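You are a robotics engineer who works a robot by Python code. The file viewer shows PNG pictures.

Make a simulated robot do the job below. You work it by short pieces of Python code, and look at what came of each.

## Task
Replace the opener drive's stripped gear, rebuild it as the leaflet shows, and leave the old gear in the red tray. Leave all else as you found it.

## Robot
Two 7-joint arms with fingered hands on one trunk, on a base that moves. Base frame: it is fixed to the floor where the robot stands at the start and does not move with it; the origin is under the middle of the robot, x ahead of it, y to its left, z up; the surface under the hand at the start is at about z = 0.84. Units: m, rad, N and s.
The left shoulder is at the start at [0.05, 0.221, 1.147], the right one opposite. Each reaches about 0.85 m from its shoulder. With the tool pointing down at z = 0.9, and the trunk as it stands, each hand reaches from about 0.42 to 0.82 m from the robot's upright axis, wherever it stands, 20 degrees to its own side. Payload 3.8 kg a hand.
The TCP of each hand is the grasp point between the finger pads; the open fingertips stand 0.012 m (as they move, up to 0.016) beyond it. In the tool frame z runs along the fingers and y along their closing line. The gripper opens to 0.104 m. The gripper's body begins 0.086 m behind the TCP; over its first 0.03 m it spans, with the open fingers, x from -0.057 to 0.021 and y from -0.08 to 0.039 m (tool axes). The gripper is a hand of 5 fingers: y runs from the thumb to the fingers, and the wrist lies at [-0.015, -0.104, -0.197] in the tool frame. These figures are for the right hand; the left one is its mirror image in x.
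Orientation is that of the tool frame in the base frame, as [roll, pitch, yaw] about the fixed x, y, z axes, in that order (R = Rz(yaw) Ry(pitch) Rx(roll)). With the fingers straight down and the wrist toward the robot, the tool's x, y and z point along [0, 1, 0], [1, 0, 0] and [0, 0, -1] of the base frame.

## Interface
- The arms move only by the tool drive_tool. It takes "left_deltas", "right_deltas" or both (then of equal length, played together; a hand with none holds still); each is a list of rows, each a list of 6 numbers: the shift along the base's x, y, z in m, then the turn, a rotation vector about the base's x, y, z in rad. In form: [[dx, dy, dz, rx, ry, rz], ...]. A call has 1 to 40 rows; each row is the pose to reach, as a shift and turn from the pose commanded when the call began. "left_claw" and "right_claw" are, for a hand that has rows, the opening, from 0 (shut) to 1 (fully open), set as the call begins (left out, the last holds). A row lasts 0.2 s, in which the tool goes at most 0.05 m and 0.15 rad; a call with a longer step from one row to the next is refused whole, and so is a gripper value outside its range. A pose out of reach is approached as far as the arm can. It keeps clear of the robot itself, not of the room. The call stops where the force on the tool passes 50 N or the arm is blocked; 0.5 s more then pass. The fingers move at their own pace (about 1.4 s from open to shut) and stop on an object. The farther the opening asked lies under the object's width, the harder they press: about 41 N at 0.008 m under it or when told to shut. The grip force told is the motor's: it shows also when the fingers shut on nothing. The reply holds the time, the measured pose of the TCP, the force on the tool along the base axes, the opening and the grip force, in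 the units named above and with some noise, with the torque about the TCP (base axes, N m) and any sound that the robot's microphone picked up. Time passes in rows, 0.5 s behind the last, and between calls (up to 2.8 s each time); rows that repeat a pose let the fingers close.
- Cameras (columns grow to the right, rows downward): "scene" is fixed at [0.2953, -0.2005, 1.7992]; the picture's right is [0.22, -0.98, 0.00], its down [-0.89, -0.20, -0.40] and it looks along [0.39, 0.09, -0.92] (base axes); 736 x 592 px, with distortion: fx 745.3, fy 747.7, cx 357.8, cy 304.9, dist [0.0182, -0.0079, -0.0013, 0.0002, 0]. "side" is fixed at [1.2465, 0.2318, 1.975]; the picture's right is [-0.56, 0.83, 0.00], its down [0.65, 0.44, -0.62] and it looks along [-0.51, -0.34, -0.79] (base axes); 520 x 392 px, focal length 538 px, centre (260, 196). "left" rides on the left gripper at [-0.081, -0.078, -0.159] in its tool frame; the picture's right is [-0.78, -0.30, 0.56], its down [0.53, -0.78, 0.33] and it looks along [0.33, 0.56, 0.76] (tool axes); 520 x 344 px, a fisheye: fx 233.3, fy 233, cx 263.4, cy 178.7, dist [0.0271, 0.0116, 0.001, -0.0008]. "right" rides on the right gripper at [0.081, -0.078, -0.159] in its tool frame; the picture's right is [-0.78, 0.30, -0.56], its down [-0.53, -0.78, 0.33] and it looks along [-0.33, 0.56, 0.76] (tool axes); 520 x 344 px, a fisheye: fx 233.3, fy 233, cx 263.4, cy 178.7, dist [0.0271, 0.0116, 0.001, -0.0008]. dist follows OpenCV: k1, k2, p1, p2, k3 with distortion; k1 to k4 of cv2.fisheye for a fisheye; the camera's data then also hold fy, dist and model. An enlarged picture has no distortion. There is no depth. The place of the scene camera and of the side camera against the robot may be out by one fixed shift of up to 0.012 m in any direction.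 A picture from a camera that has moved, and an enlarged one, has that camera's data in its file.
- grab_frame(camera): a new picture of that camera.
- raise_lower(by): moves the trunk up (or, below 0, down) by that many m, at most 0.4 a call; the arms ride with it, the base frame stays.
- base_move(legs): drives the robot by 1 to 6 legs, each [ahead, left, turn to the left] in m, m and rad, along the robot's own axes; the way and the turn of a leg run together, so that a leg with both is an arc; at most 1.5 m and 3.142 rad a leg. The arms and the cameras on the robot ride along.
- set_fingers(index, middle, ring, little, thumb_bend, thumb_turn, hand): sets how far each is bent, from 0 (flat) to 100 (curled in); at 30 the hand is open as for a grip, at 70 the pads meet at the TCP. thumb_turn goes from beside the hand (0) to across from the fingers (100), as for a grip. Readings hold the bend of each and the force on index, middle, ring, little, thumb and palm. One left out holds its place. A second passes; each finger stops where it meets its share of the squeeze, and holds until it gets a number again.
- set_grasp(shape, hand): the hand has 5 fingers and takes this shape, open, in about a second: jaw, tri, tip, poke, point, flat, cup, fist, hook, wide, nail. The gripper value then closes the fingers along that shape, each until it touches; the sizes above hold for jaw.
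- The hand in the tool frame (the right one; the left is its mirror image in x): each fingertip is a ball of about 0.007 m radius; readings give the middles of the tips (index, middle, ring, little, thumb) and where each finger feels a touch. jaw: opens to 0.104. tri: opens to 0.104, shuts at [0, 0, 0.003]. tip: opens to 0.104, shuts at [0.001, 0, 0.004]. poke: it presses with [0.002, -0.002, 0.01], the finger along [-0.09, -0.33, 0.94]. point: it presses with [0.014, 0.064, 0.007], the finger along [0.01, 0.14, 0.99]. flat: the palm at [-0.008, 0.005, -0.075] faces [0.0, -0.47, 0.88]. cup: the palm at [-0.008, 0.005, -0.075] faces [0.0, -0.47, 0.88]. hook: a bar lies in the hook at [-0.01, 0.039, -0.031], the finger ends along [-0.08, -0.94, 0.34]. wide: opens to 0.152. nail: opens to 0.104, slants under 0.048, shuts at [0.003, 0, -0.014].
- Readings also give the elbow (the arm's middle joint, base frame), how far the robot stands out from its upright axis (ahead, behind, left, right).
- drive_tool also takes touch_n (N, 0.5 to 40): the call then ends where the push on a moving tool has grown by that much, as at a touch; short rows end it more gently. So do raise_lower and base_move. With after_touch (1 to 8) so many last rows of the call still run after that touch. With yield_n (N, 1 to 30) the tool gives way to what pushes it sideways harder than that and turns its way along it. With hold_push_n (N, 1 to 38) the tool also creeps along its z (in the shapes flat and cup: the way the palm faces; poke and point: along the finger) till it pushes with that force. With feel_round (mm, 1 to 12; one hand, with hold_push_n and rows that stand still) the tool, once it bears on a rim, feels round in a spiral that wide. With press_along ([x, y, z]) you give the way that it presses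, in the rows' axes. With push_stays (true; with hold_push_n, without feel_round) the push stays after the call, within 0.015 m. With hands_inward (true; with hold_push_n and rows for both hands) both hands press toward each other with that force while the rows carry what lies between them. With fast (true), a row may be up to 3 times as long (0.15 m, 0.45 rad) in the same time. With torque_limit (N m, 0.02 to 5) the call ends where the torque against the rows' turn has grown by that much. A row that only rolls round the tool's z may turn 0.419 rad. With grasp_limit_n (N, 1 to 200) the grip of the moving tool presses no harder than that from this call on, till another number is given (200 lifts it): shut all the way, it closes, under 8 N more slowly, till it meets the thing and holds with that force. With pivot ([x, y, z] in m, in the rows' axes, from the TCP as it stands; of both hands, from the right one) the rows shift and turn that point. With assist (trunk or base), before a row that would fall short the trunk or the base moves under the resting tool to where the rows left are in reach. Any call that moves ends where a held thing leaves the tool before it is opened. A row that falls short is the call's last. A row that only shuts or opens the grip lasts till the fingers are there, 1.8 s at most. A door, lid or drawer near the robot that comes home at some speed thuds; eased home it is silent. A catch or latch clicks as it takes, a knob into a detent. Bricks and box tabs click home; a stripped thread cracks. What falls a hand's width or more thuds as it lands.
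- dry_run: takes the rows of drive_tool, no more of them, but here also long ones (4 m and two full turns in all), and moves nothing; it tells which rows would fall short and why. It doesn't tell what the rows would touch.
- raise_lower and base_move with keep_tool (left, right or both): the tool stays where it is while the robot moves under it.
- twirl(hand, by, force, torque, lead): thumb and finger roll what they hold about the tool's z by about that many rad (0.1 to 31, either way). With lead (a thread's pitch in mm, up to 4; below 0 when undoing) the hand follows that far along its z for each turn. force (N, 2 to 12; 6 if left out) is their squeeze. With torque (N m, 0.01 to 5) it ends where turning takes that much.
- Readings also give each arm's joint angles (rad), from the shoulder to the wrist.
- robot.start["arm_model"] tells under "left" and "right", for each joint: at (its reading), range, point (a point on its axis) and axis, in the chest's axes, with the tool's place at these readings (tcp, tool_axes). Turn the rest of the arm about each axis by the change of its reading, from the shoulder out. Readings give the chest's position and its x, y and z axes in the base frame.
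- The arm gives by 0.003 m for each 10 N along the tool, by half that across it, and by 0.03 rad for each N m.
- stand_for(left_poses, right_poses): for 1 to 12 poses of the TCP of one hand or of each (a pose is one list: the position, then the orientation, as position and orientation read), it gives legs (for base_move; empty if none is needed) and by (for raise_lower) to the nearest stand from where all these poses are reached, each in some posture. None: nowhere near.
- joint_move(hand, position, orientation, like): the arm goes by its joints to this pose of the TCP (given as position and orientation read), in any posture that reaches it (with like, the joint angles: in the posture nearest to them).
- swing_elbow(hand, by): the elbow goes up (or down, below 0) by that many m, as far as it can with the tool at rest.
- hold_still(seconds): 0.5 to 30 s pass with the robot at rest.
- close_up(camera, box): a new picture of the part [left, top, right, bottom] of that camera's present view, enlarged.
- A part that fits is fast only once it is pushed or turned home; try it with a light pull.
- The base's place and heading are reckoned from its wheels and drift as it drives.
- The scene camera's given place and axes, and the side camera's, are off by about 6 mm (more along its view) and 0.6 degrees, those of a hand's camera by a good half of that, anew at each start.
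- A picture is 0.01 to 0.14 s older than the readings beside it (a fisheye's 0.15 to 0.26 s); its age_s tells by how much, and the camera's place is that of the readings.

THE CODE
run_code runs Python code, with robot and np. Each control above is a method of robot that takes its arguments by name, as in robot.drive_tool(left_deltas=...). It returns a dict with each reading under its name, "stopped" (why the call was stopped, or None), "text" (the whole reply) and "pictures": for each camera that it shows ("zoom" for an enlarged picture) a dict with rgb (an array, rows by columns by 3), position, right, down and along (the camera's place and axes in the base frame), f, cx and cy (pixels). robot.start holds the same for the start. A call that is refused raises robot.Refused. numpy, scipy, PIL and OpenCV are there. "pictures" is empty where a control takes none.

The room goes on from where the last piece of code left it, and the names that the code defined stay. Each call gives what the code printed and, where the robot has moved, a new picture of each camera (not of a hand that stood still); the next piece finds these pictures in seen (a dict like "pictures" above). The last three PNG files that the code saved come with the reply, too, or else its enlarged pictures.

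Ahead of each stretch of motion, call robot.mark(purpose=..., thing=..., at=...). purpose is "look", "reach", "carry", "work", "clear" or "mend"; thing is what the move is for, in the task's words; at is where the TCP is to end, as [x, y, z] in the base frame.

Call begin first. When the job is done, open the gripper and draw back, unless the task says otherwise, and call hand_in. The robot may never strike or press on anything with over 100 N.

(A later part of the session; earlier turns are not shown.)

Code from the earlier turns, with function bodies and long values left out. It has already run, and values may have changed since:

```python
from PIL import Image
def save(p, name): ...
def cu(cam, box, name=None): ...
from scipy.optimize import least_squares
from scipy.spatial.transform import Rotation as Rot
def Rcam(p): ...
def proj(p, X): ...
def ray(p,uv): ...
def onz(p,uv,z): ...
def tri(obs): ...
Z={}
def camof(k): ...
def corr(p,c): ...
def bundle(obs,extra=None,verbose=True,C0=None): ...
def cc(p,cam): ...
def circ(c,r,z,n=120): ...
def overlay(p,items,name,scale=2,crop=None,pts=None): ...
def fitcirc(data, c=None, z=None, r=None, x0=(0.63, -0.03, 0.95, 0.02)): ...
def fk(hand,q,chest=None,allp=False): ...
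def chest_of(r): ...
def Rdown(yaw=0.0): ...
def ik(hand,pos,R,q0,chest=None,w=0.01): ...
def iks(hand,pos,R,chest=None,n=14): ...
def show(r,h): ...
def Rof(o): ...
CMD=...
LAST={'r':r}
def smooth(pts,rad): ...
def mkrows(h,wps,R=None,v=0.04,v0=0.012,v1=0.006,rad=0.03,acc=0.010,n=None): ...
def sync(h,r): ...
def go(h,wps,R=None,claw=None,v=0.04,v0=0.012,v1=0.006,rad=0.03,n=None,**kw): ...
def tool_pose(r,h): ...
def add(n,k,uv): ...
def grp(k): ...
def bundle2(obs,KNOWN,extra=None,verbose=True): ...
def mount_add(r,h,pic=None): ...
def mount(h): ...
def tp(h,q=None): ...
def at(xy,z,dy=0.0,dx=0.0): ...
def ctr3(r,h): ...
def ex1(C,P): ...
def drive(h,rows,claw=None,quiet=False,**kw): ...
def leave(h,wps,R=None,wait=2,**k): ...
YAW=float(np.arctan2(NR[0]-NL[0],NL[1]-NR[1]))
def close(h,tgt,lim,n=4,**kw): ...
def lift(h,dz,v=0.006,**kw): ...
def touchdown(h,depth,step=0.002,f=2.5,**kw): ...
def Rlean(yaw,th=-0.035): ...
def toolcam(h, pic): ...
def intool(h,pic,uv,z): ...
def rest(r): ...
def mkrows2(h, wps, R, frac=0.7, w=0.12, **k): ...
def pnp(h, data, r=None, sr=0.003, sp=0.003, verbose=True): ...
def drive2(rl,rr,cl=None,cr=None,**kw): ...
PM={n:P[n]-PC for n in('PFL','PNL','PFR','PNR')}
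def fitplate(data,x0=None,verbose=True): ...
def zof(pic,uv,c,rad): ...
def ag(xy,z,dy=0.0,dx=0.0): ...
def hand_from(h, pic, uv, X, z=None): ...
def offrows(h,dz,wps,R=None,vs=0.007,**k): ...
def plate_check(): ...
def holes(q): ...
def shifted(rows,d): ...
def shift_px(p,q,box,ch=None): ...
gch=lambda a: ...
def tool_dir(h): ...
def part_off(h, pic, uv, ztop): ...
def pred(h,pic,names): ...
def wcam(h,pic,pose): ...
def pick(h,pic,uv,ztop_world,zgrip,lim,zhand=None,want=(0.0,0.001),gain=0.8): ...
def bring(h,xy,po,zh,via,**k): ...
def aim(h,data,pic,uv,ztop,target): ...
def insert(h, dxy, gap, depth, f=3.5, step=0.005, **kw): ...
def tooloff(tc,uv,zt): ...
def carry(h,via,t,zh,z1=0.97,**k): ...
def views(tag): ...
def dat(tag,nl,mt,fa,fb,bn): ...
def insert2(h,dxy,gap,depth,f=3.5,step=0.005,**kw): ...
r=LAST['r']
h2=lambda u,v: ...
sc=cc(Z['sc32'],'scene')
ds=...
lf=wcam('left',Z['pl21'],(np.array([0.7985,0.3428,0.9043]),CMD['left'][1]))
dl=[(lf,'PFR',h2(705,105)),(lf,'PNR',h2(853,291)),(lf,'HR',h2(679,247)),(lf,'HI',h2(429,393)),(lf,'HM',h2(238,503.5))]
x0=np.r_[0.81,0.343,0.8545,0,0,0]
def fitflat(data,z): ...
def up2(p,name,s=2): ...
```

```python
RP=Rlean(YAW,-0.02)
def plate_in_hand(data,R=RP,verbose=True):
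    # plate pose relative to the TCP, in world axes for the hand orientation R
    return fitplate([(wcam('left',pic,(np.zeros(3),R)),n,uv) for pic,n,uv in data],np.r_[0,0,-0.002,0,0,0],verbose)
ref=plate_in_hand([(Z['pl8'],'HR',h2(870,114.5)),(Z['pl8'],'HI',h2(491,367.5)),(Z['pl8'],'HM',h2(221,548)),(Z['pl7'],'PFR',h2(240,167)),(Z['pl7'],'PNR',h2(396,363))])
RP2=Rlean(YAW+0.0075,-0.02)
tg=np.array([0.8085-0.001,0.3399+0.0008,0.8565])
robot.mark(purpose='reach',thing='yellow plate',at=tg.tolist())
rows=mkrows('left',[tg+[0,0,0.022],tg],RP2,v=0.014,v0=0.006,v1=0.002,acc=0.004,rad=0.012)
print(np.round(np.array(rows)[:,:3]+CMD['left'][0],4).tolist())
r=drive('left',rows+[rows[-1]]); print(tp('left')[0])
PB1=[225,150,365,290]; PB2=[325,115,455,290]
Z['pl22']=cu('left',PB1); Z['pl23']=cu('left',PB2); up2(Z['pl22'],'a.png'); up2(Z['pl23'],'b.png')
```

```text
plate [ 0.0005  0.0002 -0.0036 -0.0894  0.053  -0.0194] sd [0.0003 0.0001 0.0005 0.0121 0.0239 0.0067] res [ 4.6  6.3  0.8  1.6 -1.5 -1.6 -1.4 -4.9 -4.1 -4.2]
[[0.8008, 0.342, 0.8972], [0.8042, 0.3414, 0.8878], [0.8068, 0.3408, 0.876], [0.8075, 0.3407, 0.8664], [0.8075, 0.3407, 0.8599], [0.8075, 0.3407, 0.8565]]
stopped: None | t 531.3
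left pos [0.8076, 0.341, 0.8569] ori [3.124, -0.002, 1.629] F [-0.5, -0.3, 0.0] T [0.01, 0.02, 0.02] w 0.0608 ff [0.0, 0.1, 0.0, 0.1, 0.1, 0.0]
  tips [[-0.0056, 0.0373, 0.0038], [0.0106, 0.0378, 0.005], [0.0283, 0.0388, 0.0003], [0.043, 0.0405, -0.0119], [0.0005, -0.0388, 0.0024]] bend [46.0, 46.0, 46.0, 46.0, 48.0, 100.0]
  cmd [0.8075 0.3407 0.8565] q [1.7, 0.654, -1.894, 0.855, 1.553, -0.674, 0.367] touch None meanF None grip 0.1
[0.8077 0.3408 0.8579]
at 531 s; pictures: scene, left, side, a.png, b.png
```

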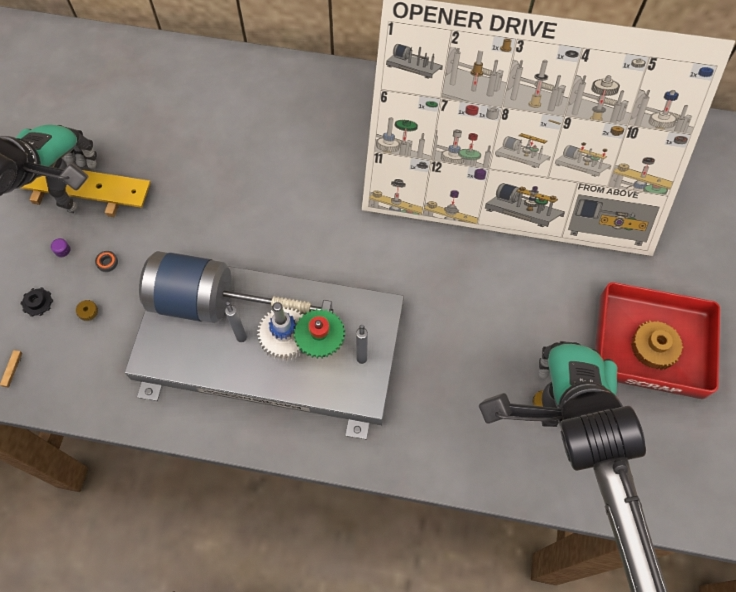

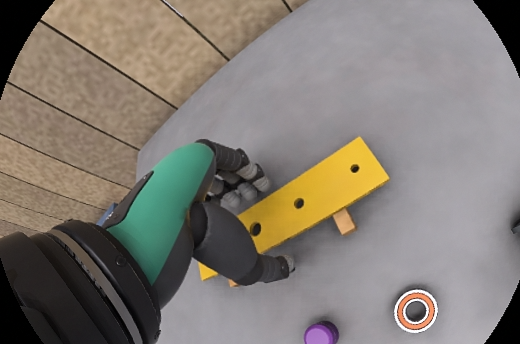

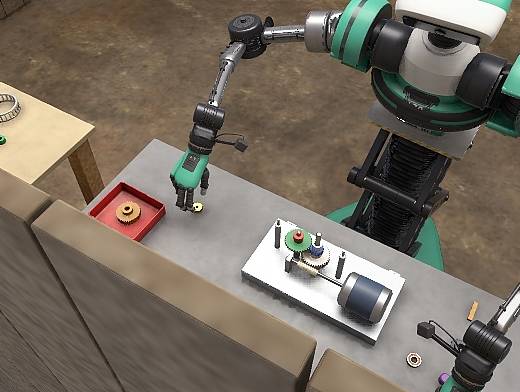

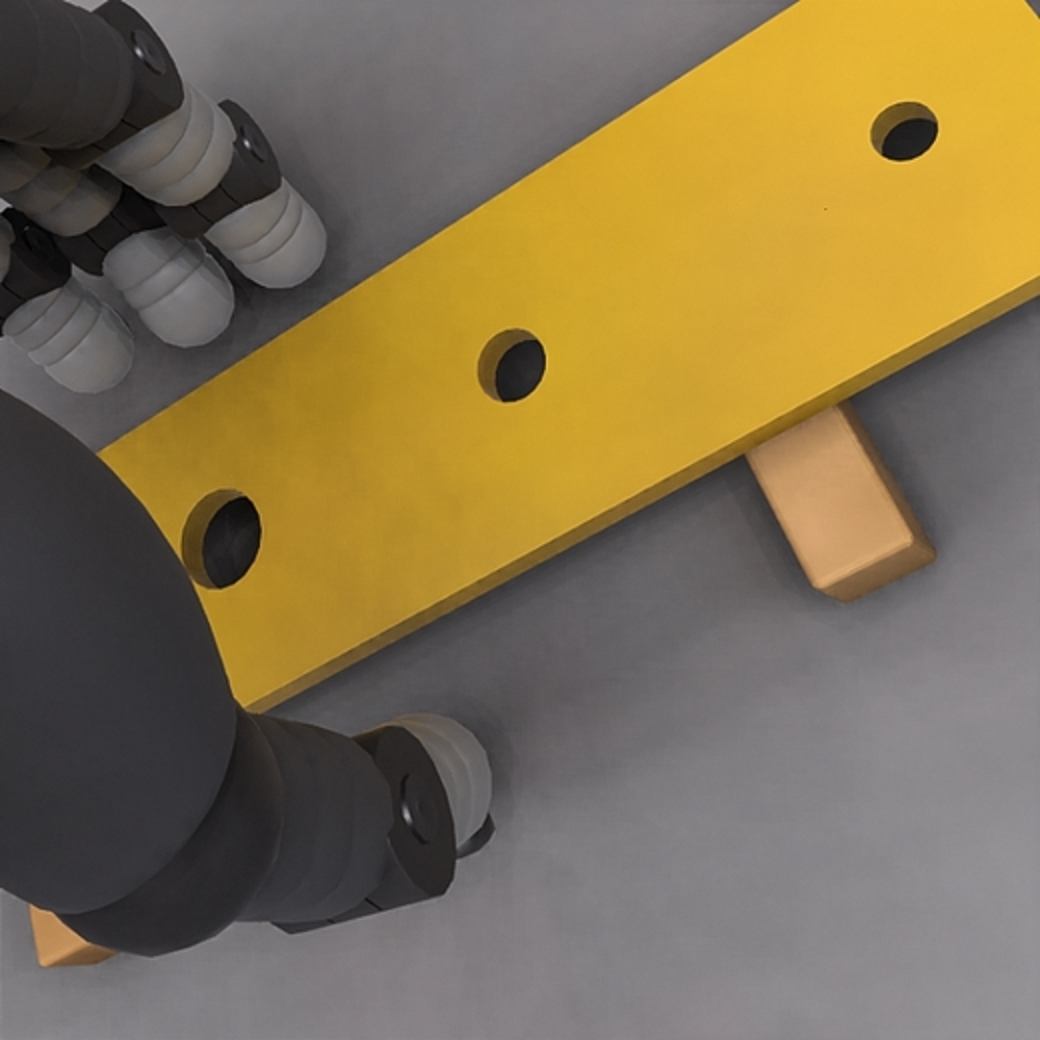

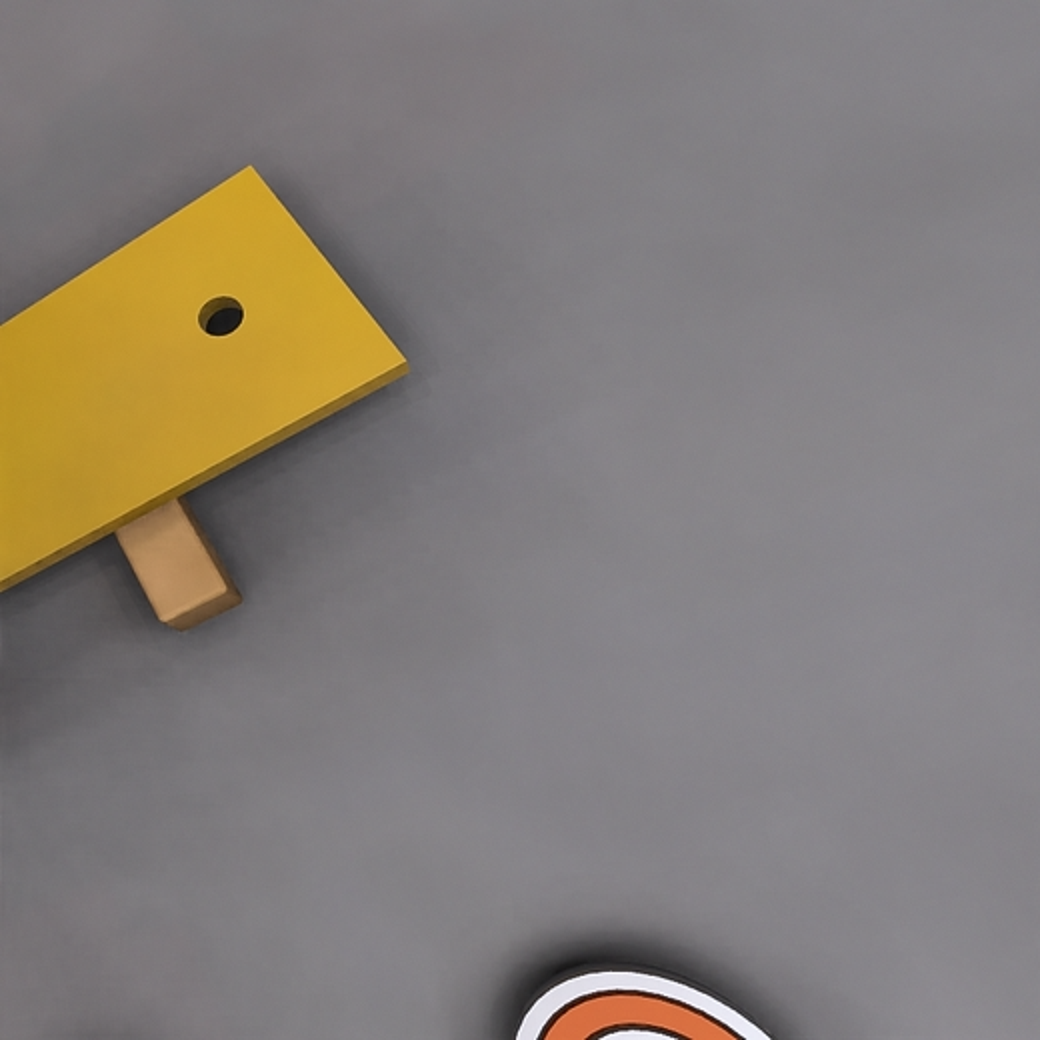

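```python
def flat_in_hand(data,R):
    D=[(wcam('left',pic,(np.zeros(3),R)),n,uv) for pic,n,uv in data]
    def res(v):
        Rp=Rot.from_euler('z',v[3]).as_matrix()
        return np.concatenate([proj(pic,v[:3]+Rp@PM[n])[0]-uv for pic,n,uv in D])
    s=least_squares(res,[0,0,0,0],x_scale=0.001); print('flat',s.x,np.round(s.fun,1)); return s.x
old=[(Z['pl6'],'HR',(444.3,66)),(Z['pl6'],'HI',(247,184)),(Z['pl7'],'PFR',h2(240,167)),(Z['pl7'],'PNR',h2(396,363))]
now=[(Z['pl22'],'HR',h2(904,131.5)),(Z['pl22'],'HI',h2(512,365.5)),(Z['pl22'],'HM',h2(221.5,538.5)),(Z['pl23'],'PFR',h2(250,165)),(Z['pl23'],'PNR',h2(406,361))]
flat_in_hand(old,RP); flat_in_hand(now,RP2); plate_in_hand(old); plate_in_hand(now,RP2)
flat_in_hand([(Z['pl8'],'HR',h2(870,114.5)),(Z['pl8'],'HI',h2(491,367.5)),(Z['pl8'],'HM',h2(221,548))],RP)
Z['pl24']=cu('left',[185,240,245,300],'c.png'); Z['sc33']=cu('scene',[0,120,170,256]); up2(Z['sc33'],'a.png')
```

```text
flat [ 0.0003  0.0001 -0.0013 -0.0009] [ 0.2  0.7 -0.1 -0.1  0.2 -0.4 -0.3 -0.5]
flat [ 0.0008 -0.0014 -0.0038  0.0079] [ 0.6  0.2  0.  -0.2 -0.4  0.1 -0.   0.7 -0.3 -0.6]
plate [ 0.0003  0.0001 -0.0011  0.0072 -0.0091  0.0019] sd [0.0006 0.0002 0.0012 0.0252 0.0312 0.0105] res [ 0.3  0.7 -0.1 -0.2 -0.1 -0.3 -0.2 -0.4]
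plate [ 0.0008 -0.0013 -0.0039 -0.008  -0.0118  0.0044] sd [0.0003 0.0001 0.0005 0.0146 0.0293 0.0066] res [ 0.4  0.2 -0.2 -0.   0.   0.  -0.1 -0.1 -0.2 -0.1]
flat [ 0.0015  0.0009 -0.0057  0.0528] [-1.   1.1  3.  -2.2 -2.1  1.1]
at 531 s; pictures: c.png, a.png
```

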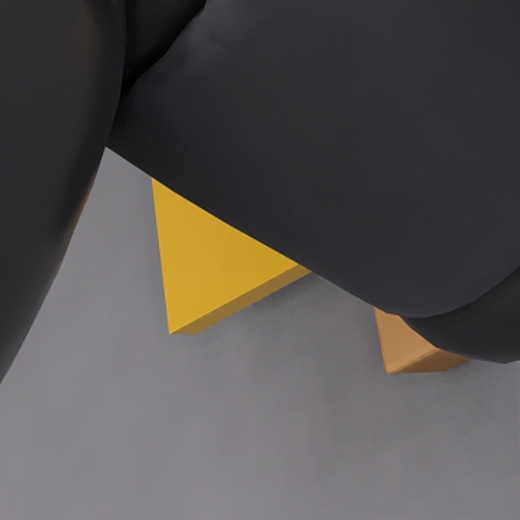

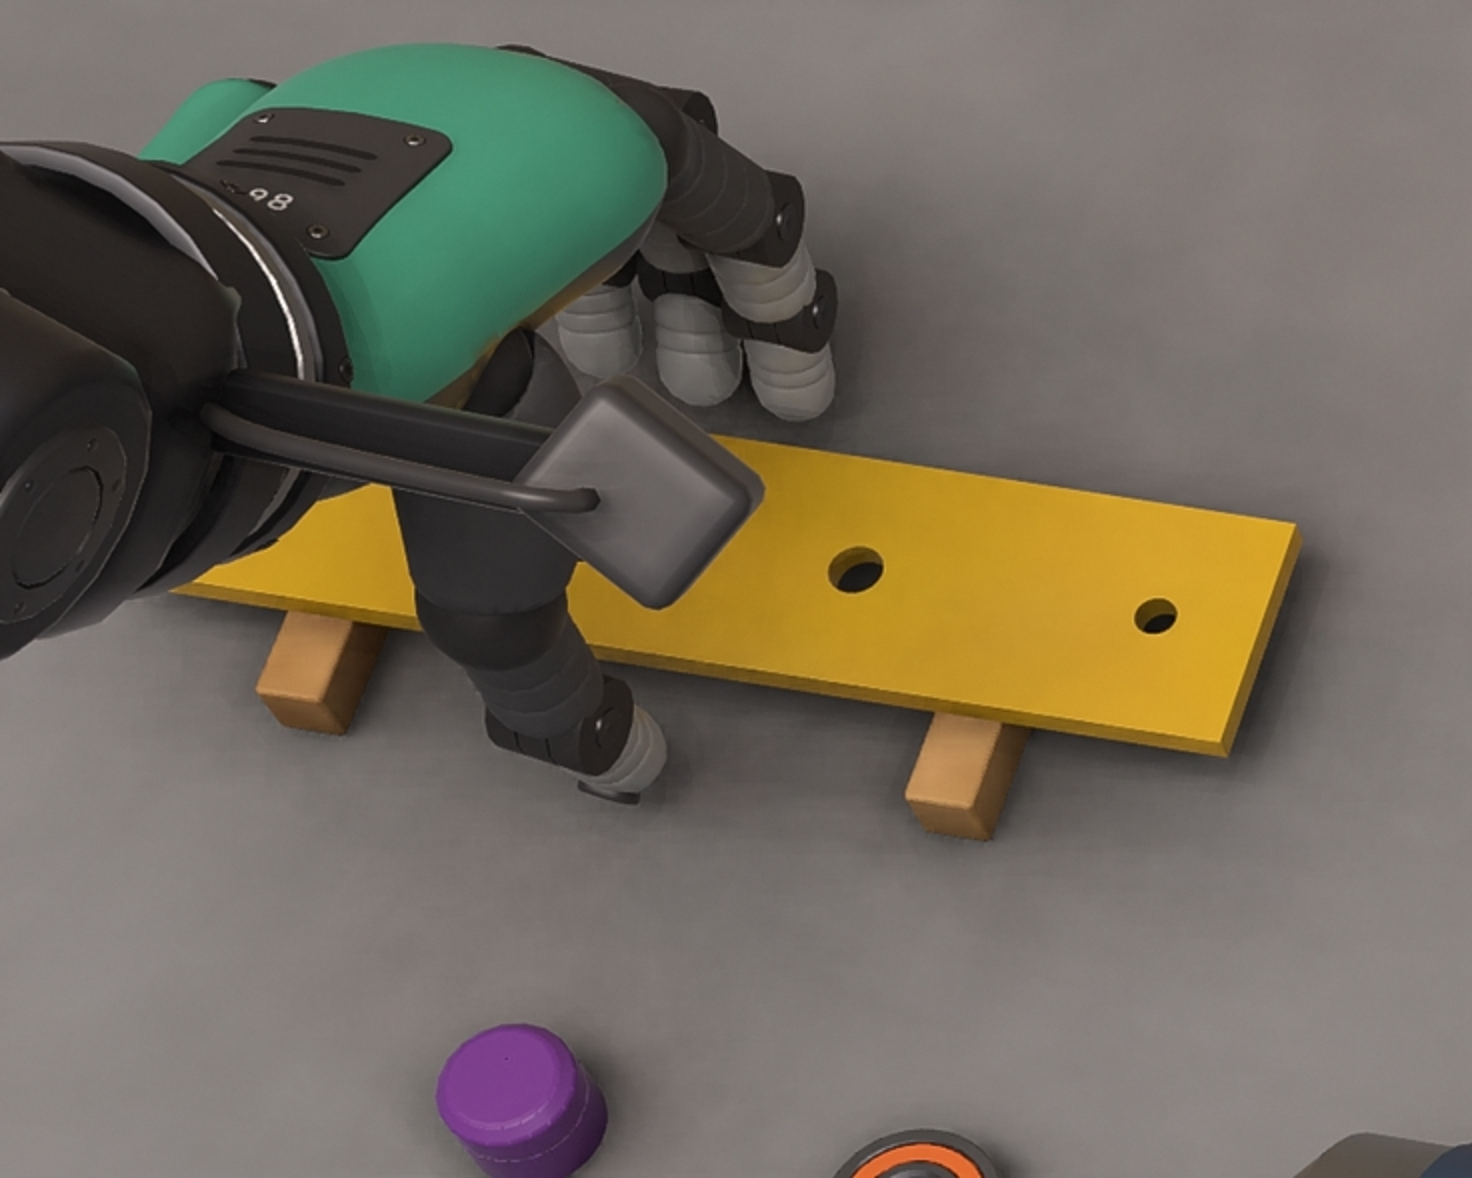

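```python
rows=[[0.0003,-0.0012,-0.0026,0,0,0]]*5
r=drive('left',rows,claw=0.0,grasp_limit_n=13); print(tp('left')[0])
def plviews(tag):
    Z[tag+'a']=cu('left',PB1); Z[tag+'b']=cu('left',PB2); Z[tag+'c']=cu('left',[185,240,245,300],'c.png'); up2(Z[tag+'a'],'a.png'); up2(Z[tag+'b'],'b.png')
plviews('pl25')
```

```text
stopped: None | t 532.7
left pos [0.8071, 0.3398, 0.8552] ori [3.124, -0.002, 1.629] F [-0.4, 0.1, -0.5] T [0.03, -0.01, -0.01] w 0.0394 ff [5.1, 2.4, 1.5, 0.1, 9.6, 0.0]
  tips [[-0.0053, 0.0274, 0.0048], [0.0107, 0.0271, 0.0038], [0.0281, 0.027, -0.0003], [0.0429, 0.0249, -0.0121], [0.0001, -0.0278, 0.0021]] bend [55.0, 55.0, 55.0, 58.0, 55.0, 100.0]
  cmd [0.8078 0.3395 0.8539] q [1.695, 0.651, -1.894, 0.85, 1.553, -0.67, 0.365] touch [[-0.0058, 0.0217, 0.0034], [0.0109, 0.0227, 0.0032], [0.028, 0.0213, 0.0003], None, [-0.0002, -0.0215, 0.0031]] meanF [0.18, -0.03, 0.07] grip 12.9
[0.8071 0.3398 0.8556]
at 533 s; pictures: scene, left, side, c.png, a.png, b.png
```

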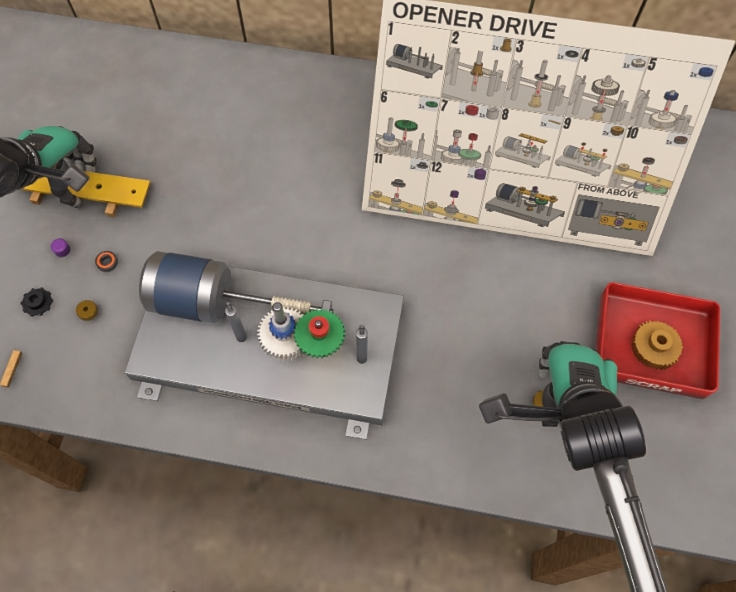

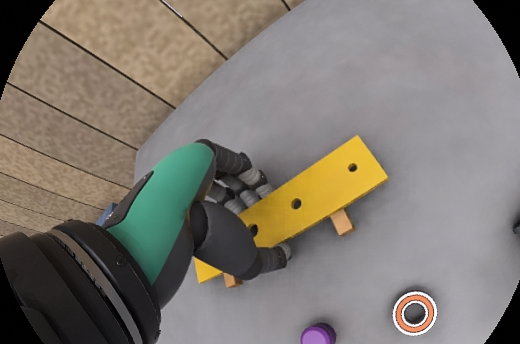

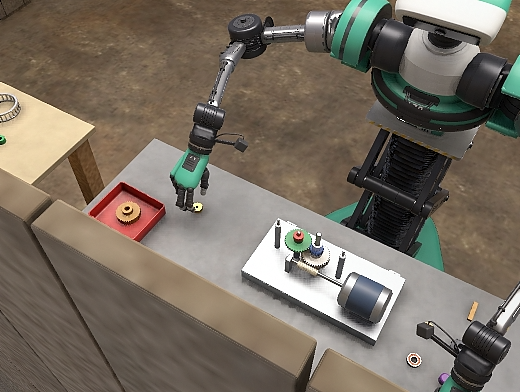

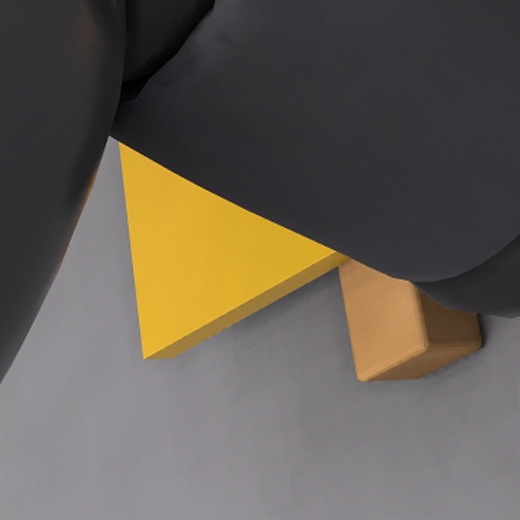

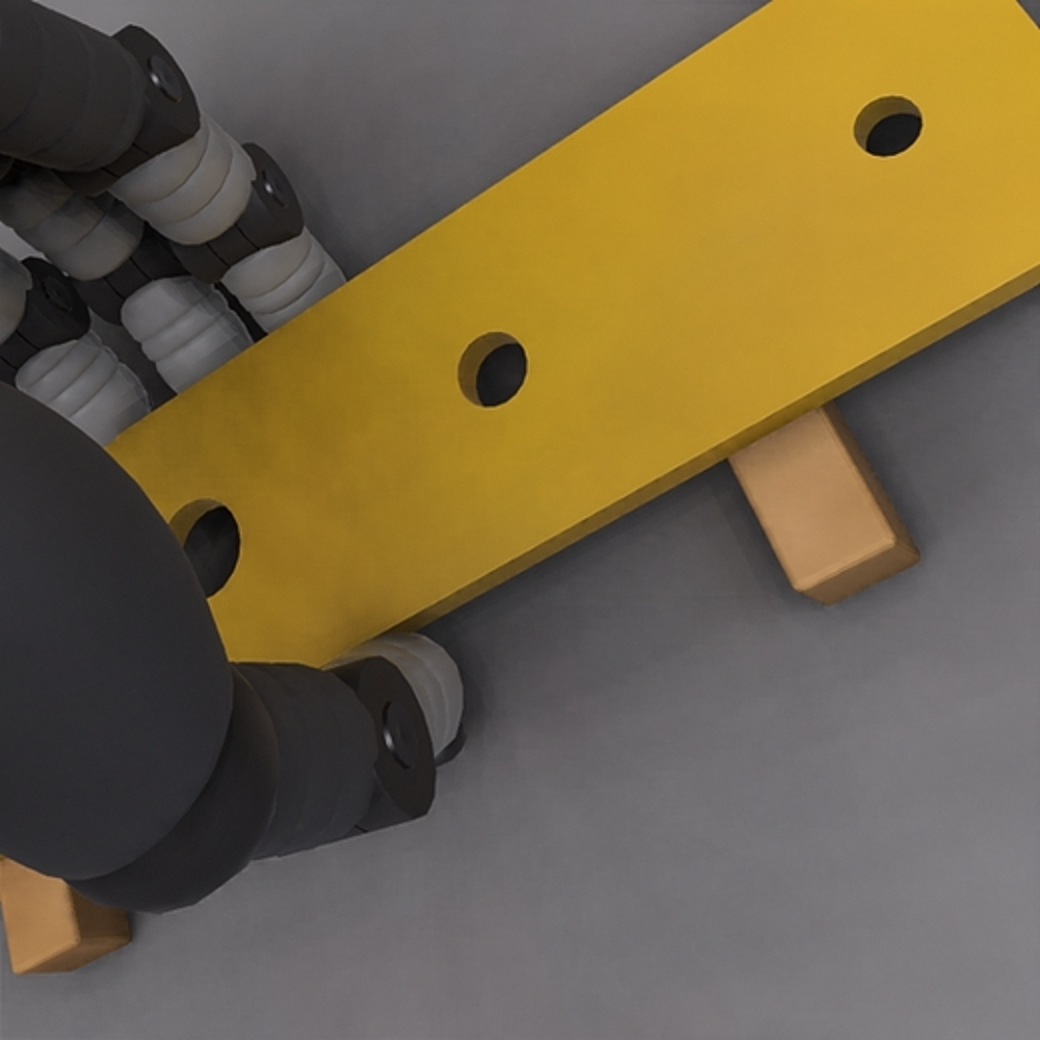

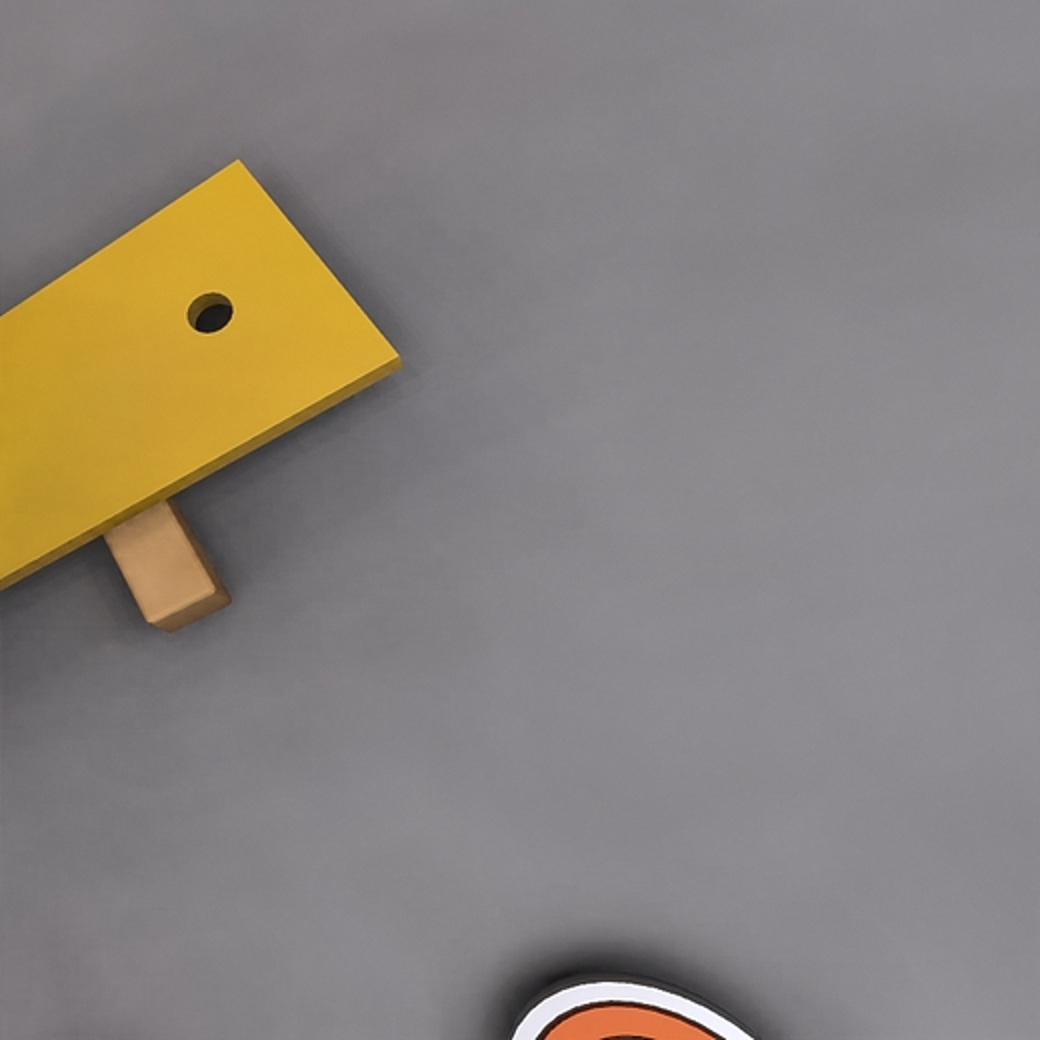

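```python
now=[(Z['pl25a'],'HR',h2(887.5,126)),(Z['pl25a'],'HI',h2(492.5,369.5)),(Z['pl25b'],'PFR',h2(238,159)),(Z['pl25b'],'PNR',h2(398,354)),(Z['pl25c'],'PNL',(144,359))]
f=flat_in_hand(now,RP2); plate_in_hand(now,RP2); flat_in_hand(now[:4],RP2)
up2(Z['pl6'],'a.png')
```

```text
flat [-0.0006 -0.0003  0.0004  0.0184] [ 0.5  0.1 -0.1 -1.  -0.1  0.6 -0.4  0.3 -0.1  0.2]
plate [-0.0008 -0.0003  0.0007 -0.0072  0.011   0.016 ] sd [0.0003 0.0001 0.0004 0.0093 0.0256 0.0031] res [ 0.4  0.  -0.6 -0.6  0.3  0.4 -0.2  0.1  0.1  0.1]
flat [-0.0011 -0.0004  0.0008  0.0224] [ 0.5 -0.  -0.3 -0.1 -0.4  0.4  0.  -0.1]
at 533 s; pictures: a.png
```

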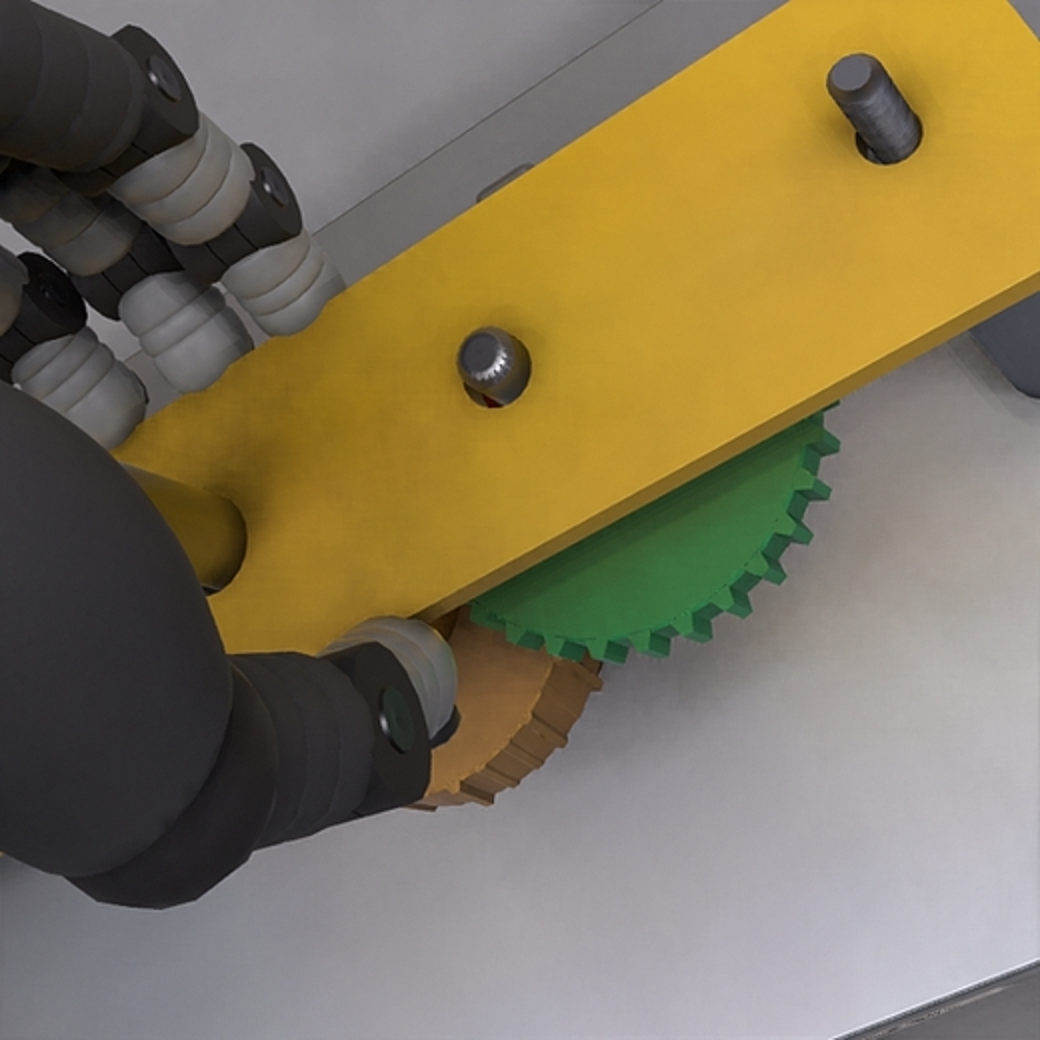

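```python
robot.mark(purpose='carry',thing='yellow plate',at=[0.6287,-0.0466,0.964])
r=drive('left',[[0,0,z,0,0,0] for z in (0.002,0.006,0.012,0.018)]); print(tp('left')[0])
plviews('pl26')
```

```text
stopped: None | t 534.0
left pos [0.8078, 0.3405, 0.8719] ori [3.124, -0.002, 1.629] F [0.2, 0.3, -2.8] T [-0.03, 0.02, 0.01] w 0.0377 ff [6.4, 3.9, 1.2, 0.1, 11.5, 0.0]
  tips [[-0.0059, 0.0267, 0.004], [0.0112, 0.0267, 0.0029], [0.0281, 0.027, -0.0003], [0.0425, 0.0231, -0.0119], [0.0005, -0.0278, 0.0031]] bend [55.0, 55.0, 56.0, 60.0, 55.0, 100.0]
  cmd [0.8078 0.3395 0.8719] q [1.726, 0.668, -1.885, 0.881, 1.539, -0.703, 0.377] touch [[-0.0064, 0.0217, 0.0041], [0.0105, 0.021, 0.0042], [0.0282, 0.0212, -0.0001], None, [-0.0003, -0.0233, 0.0025]] meanF None grip 12.5
[0.8089 0.3394 0.8734]
at 534 s; pictures: scene, left, side, c.png, a.png, b.png
```

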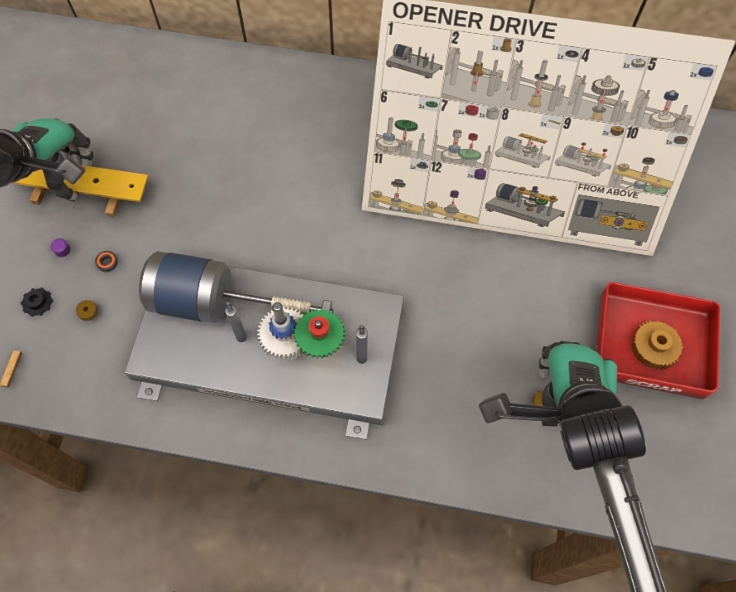

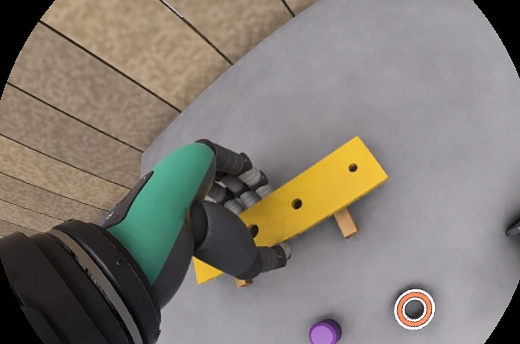

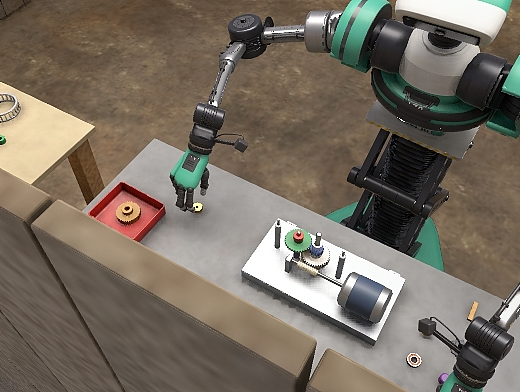

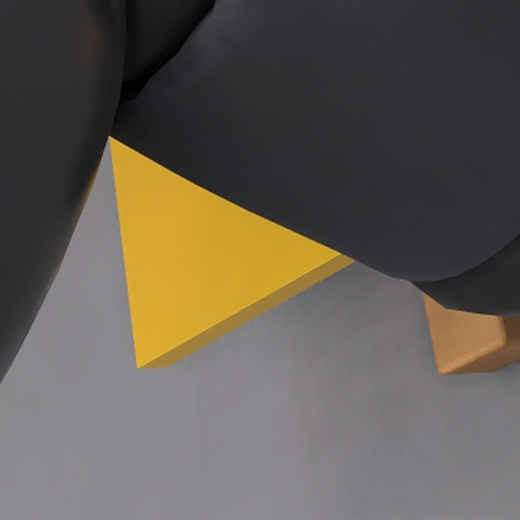

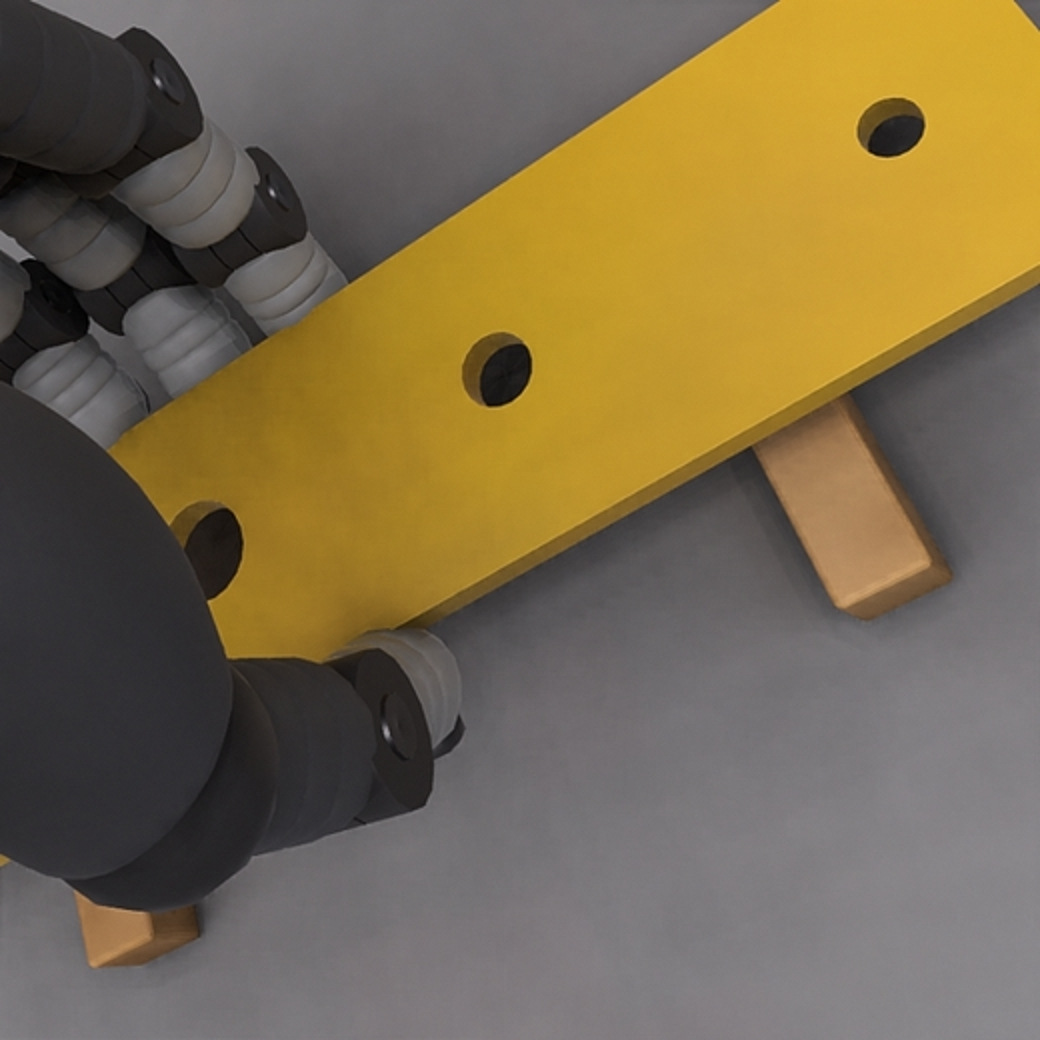

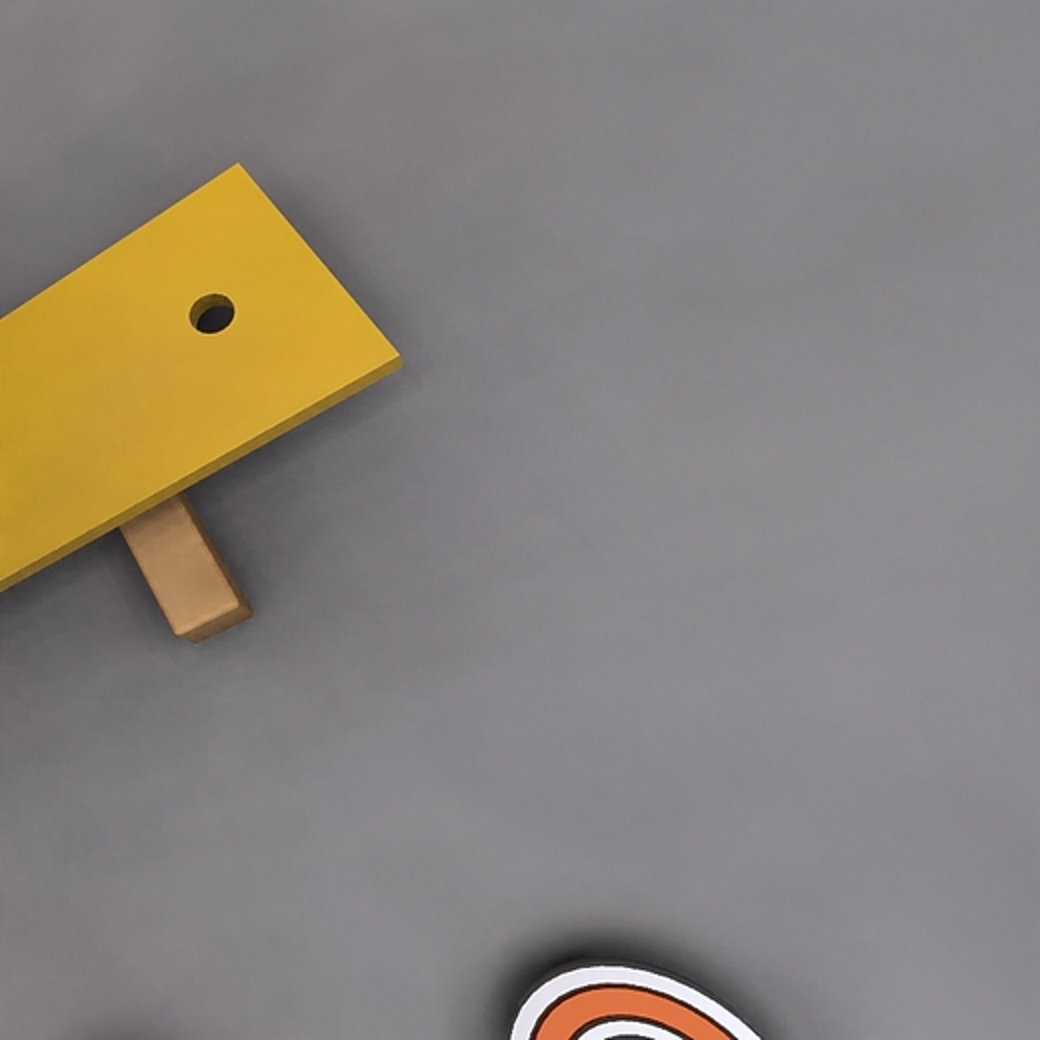

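```python
now=[(Z['pl26a'],'HR',h2(891,127.5)),(Z['pl26a'],'HI',h2(497,369.5)),(Z['pl26b'],'PFR',h2(238,163)),(Z['pl26b'],'PNR',h2(399,353.5)),(Z['pl26c'],'PNL',(137,368))]
f=flat_in_hand(now,RP2); g=plate_in_hand(now,RP2)
PT=np.array([0.6283,-0.0469])
yawc=-0.5*(f[3]+g[5])
RP3=Rot.from_euler('z',yawc).as_matrix()@RP2
t=PT-0.5*(f[:2]+g[:2]); print(yawc,t)
p0=CMD['left'][0].copy()
rows=mkrows2('left',[at(p0[:2],0.99),at((0.66,0.10),1.032),at(t,1.028),at(t,1.005)],RP3,frac=0.7,v=0.036,v0=0.006,v1=0.002,acc=0.006,rad=[0.07,0.06,0.015])
print(np.round(np.array(rows)[:,:3]+p0,3).tolist())
d=robot.dry_run(left_deltas=rows); print(d['text'])
```

```text
flat [-0.0016 -0.0005  0.0017  0.0197] [-0.1 -0.2 -2.9  0.6  0.7 -1.8  1.   1.   0.9 -0. ]
plate [-0.0009 -0.0006  0.0003  0.0155  0.0102  0.0276] sd [0.0003 0.0001 0.0004 0.0094 0.0254 0.0029] res [ 0.2 -0.  -0.5 -0.5  0.4  0.3 -0.2  0.2  0.1  0.1]
-0.02360826960390262 [ 0.6296 -0.0464]
[[0.808, 0.34, 0.881], [0.808, 0.34, 0.896], [0.808, 0.34, 0.917], [0.807, 0.338, 0.943], [0.8, 0.326, 0.973], [0.784, 0.302, 0.994], [0.766, 0.272, 1.002], [0.748, 0.242, 1.007], [0.729, 0.212, 1.012], [0.71, 0.182, 1.018], [0.692, 0.151, 1.023], [0.675, 0.12, 1.027], [0.661, 0.087, 1.03], [0.65, 0.053, 1.031], [0.643, 0.019, 1.03], [0.637, -0.009, 1.029], [0.633, -0.031, 1.028], [0.63, -0.045, 1.021], [0.63, -0.046, 1.01], [0.63, -0.046, 1.005]]
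every row is in reach
left fingertips at the last pose, as now bent (base frame): [[0.656, -0.051, 1.002], [0.656, -0.034, 1.002], [0.656, -0.017, 1.006], [0.651, -0.002, 1.018], [0.602, -0.047, 1.002]]
at 534 s; pictures: scene, side
```

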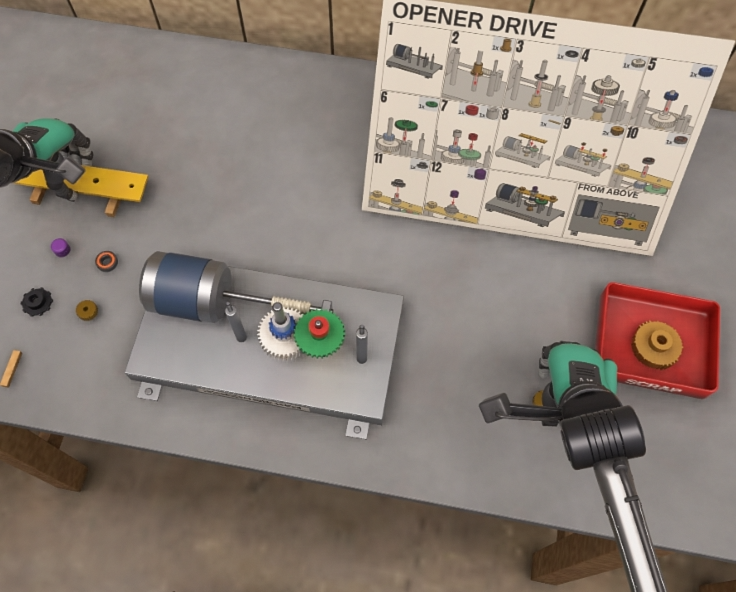

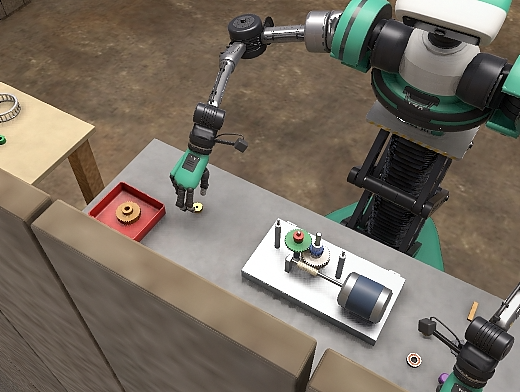

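```python
r=drive('left',rows+[rows[-1]]); print(tp('left')[0])
SCB=[250,260,400,380]; SDB=[258,195,368,278]
Z['sc34']=cu('scene',SCB); Z['sd19']=cu('side',SDB)
Z['pl27a']=cu('left',PB1); Z['pl27b']=cu('left',PB2); Z['pl27c']=cu('left',[185,240,245,300])
up2(Z['sc34'],'a.png'); up2(Z['sd19'],'b.png',3); up2(Z['pl27a'],'c.png')
```

```text
stopped: None | t 538.4
left pos [0.63, -0.0461, 1.0063] ori [3.12, -0.002, 1.605] F [0.7, 0.5, -2.9] T [-0.01, 0.03, 0.02] w 0.0377 ff [6.0, 4.1, 1.4, 0.0, 11.4, 0.1]
  tips [[-0.0059, 0.0267, 0.004], [0.0112, 0.0267, 0.0029], [0.0269, 0.0261, 0.0], [0.0425, 0.0231, -0.0119], [0.0005, -0.0278, 0.0031]] bend [55.0, 55.0, 56.0, 60.0, 55.0, 100.0]
  cmd [ 0.6296 -0.0464  1.005 ] q [2.145, 0.248, -1.881, 1.625, 1.302, -1.246, 1.489] touch [[-0.0054, 0.022, 0.0048], [0.0096, 0.0205, 0.0041], [0.0265, 0.021, -0.0003], None, [-0.0004, -0.0217, 0.0023]] meanF None grip 12.9
[ 0.6296 -0.0466  1.0057]
at 538 s; pictures: scene, left, side, a.png, b.png, c.png
```

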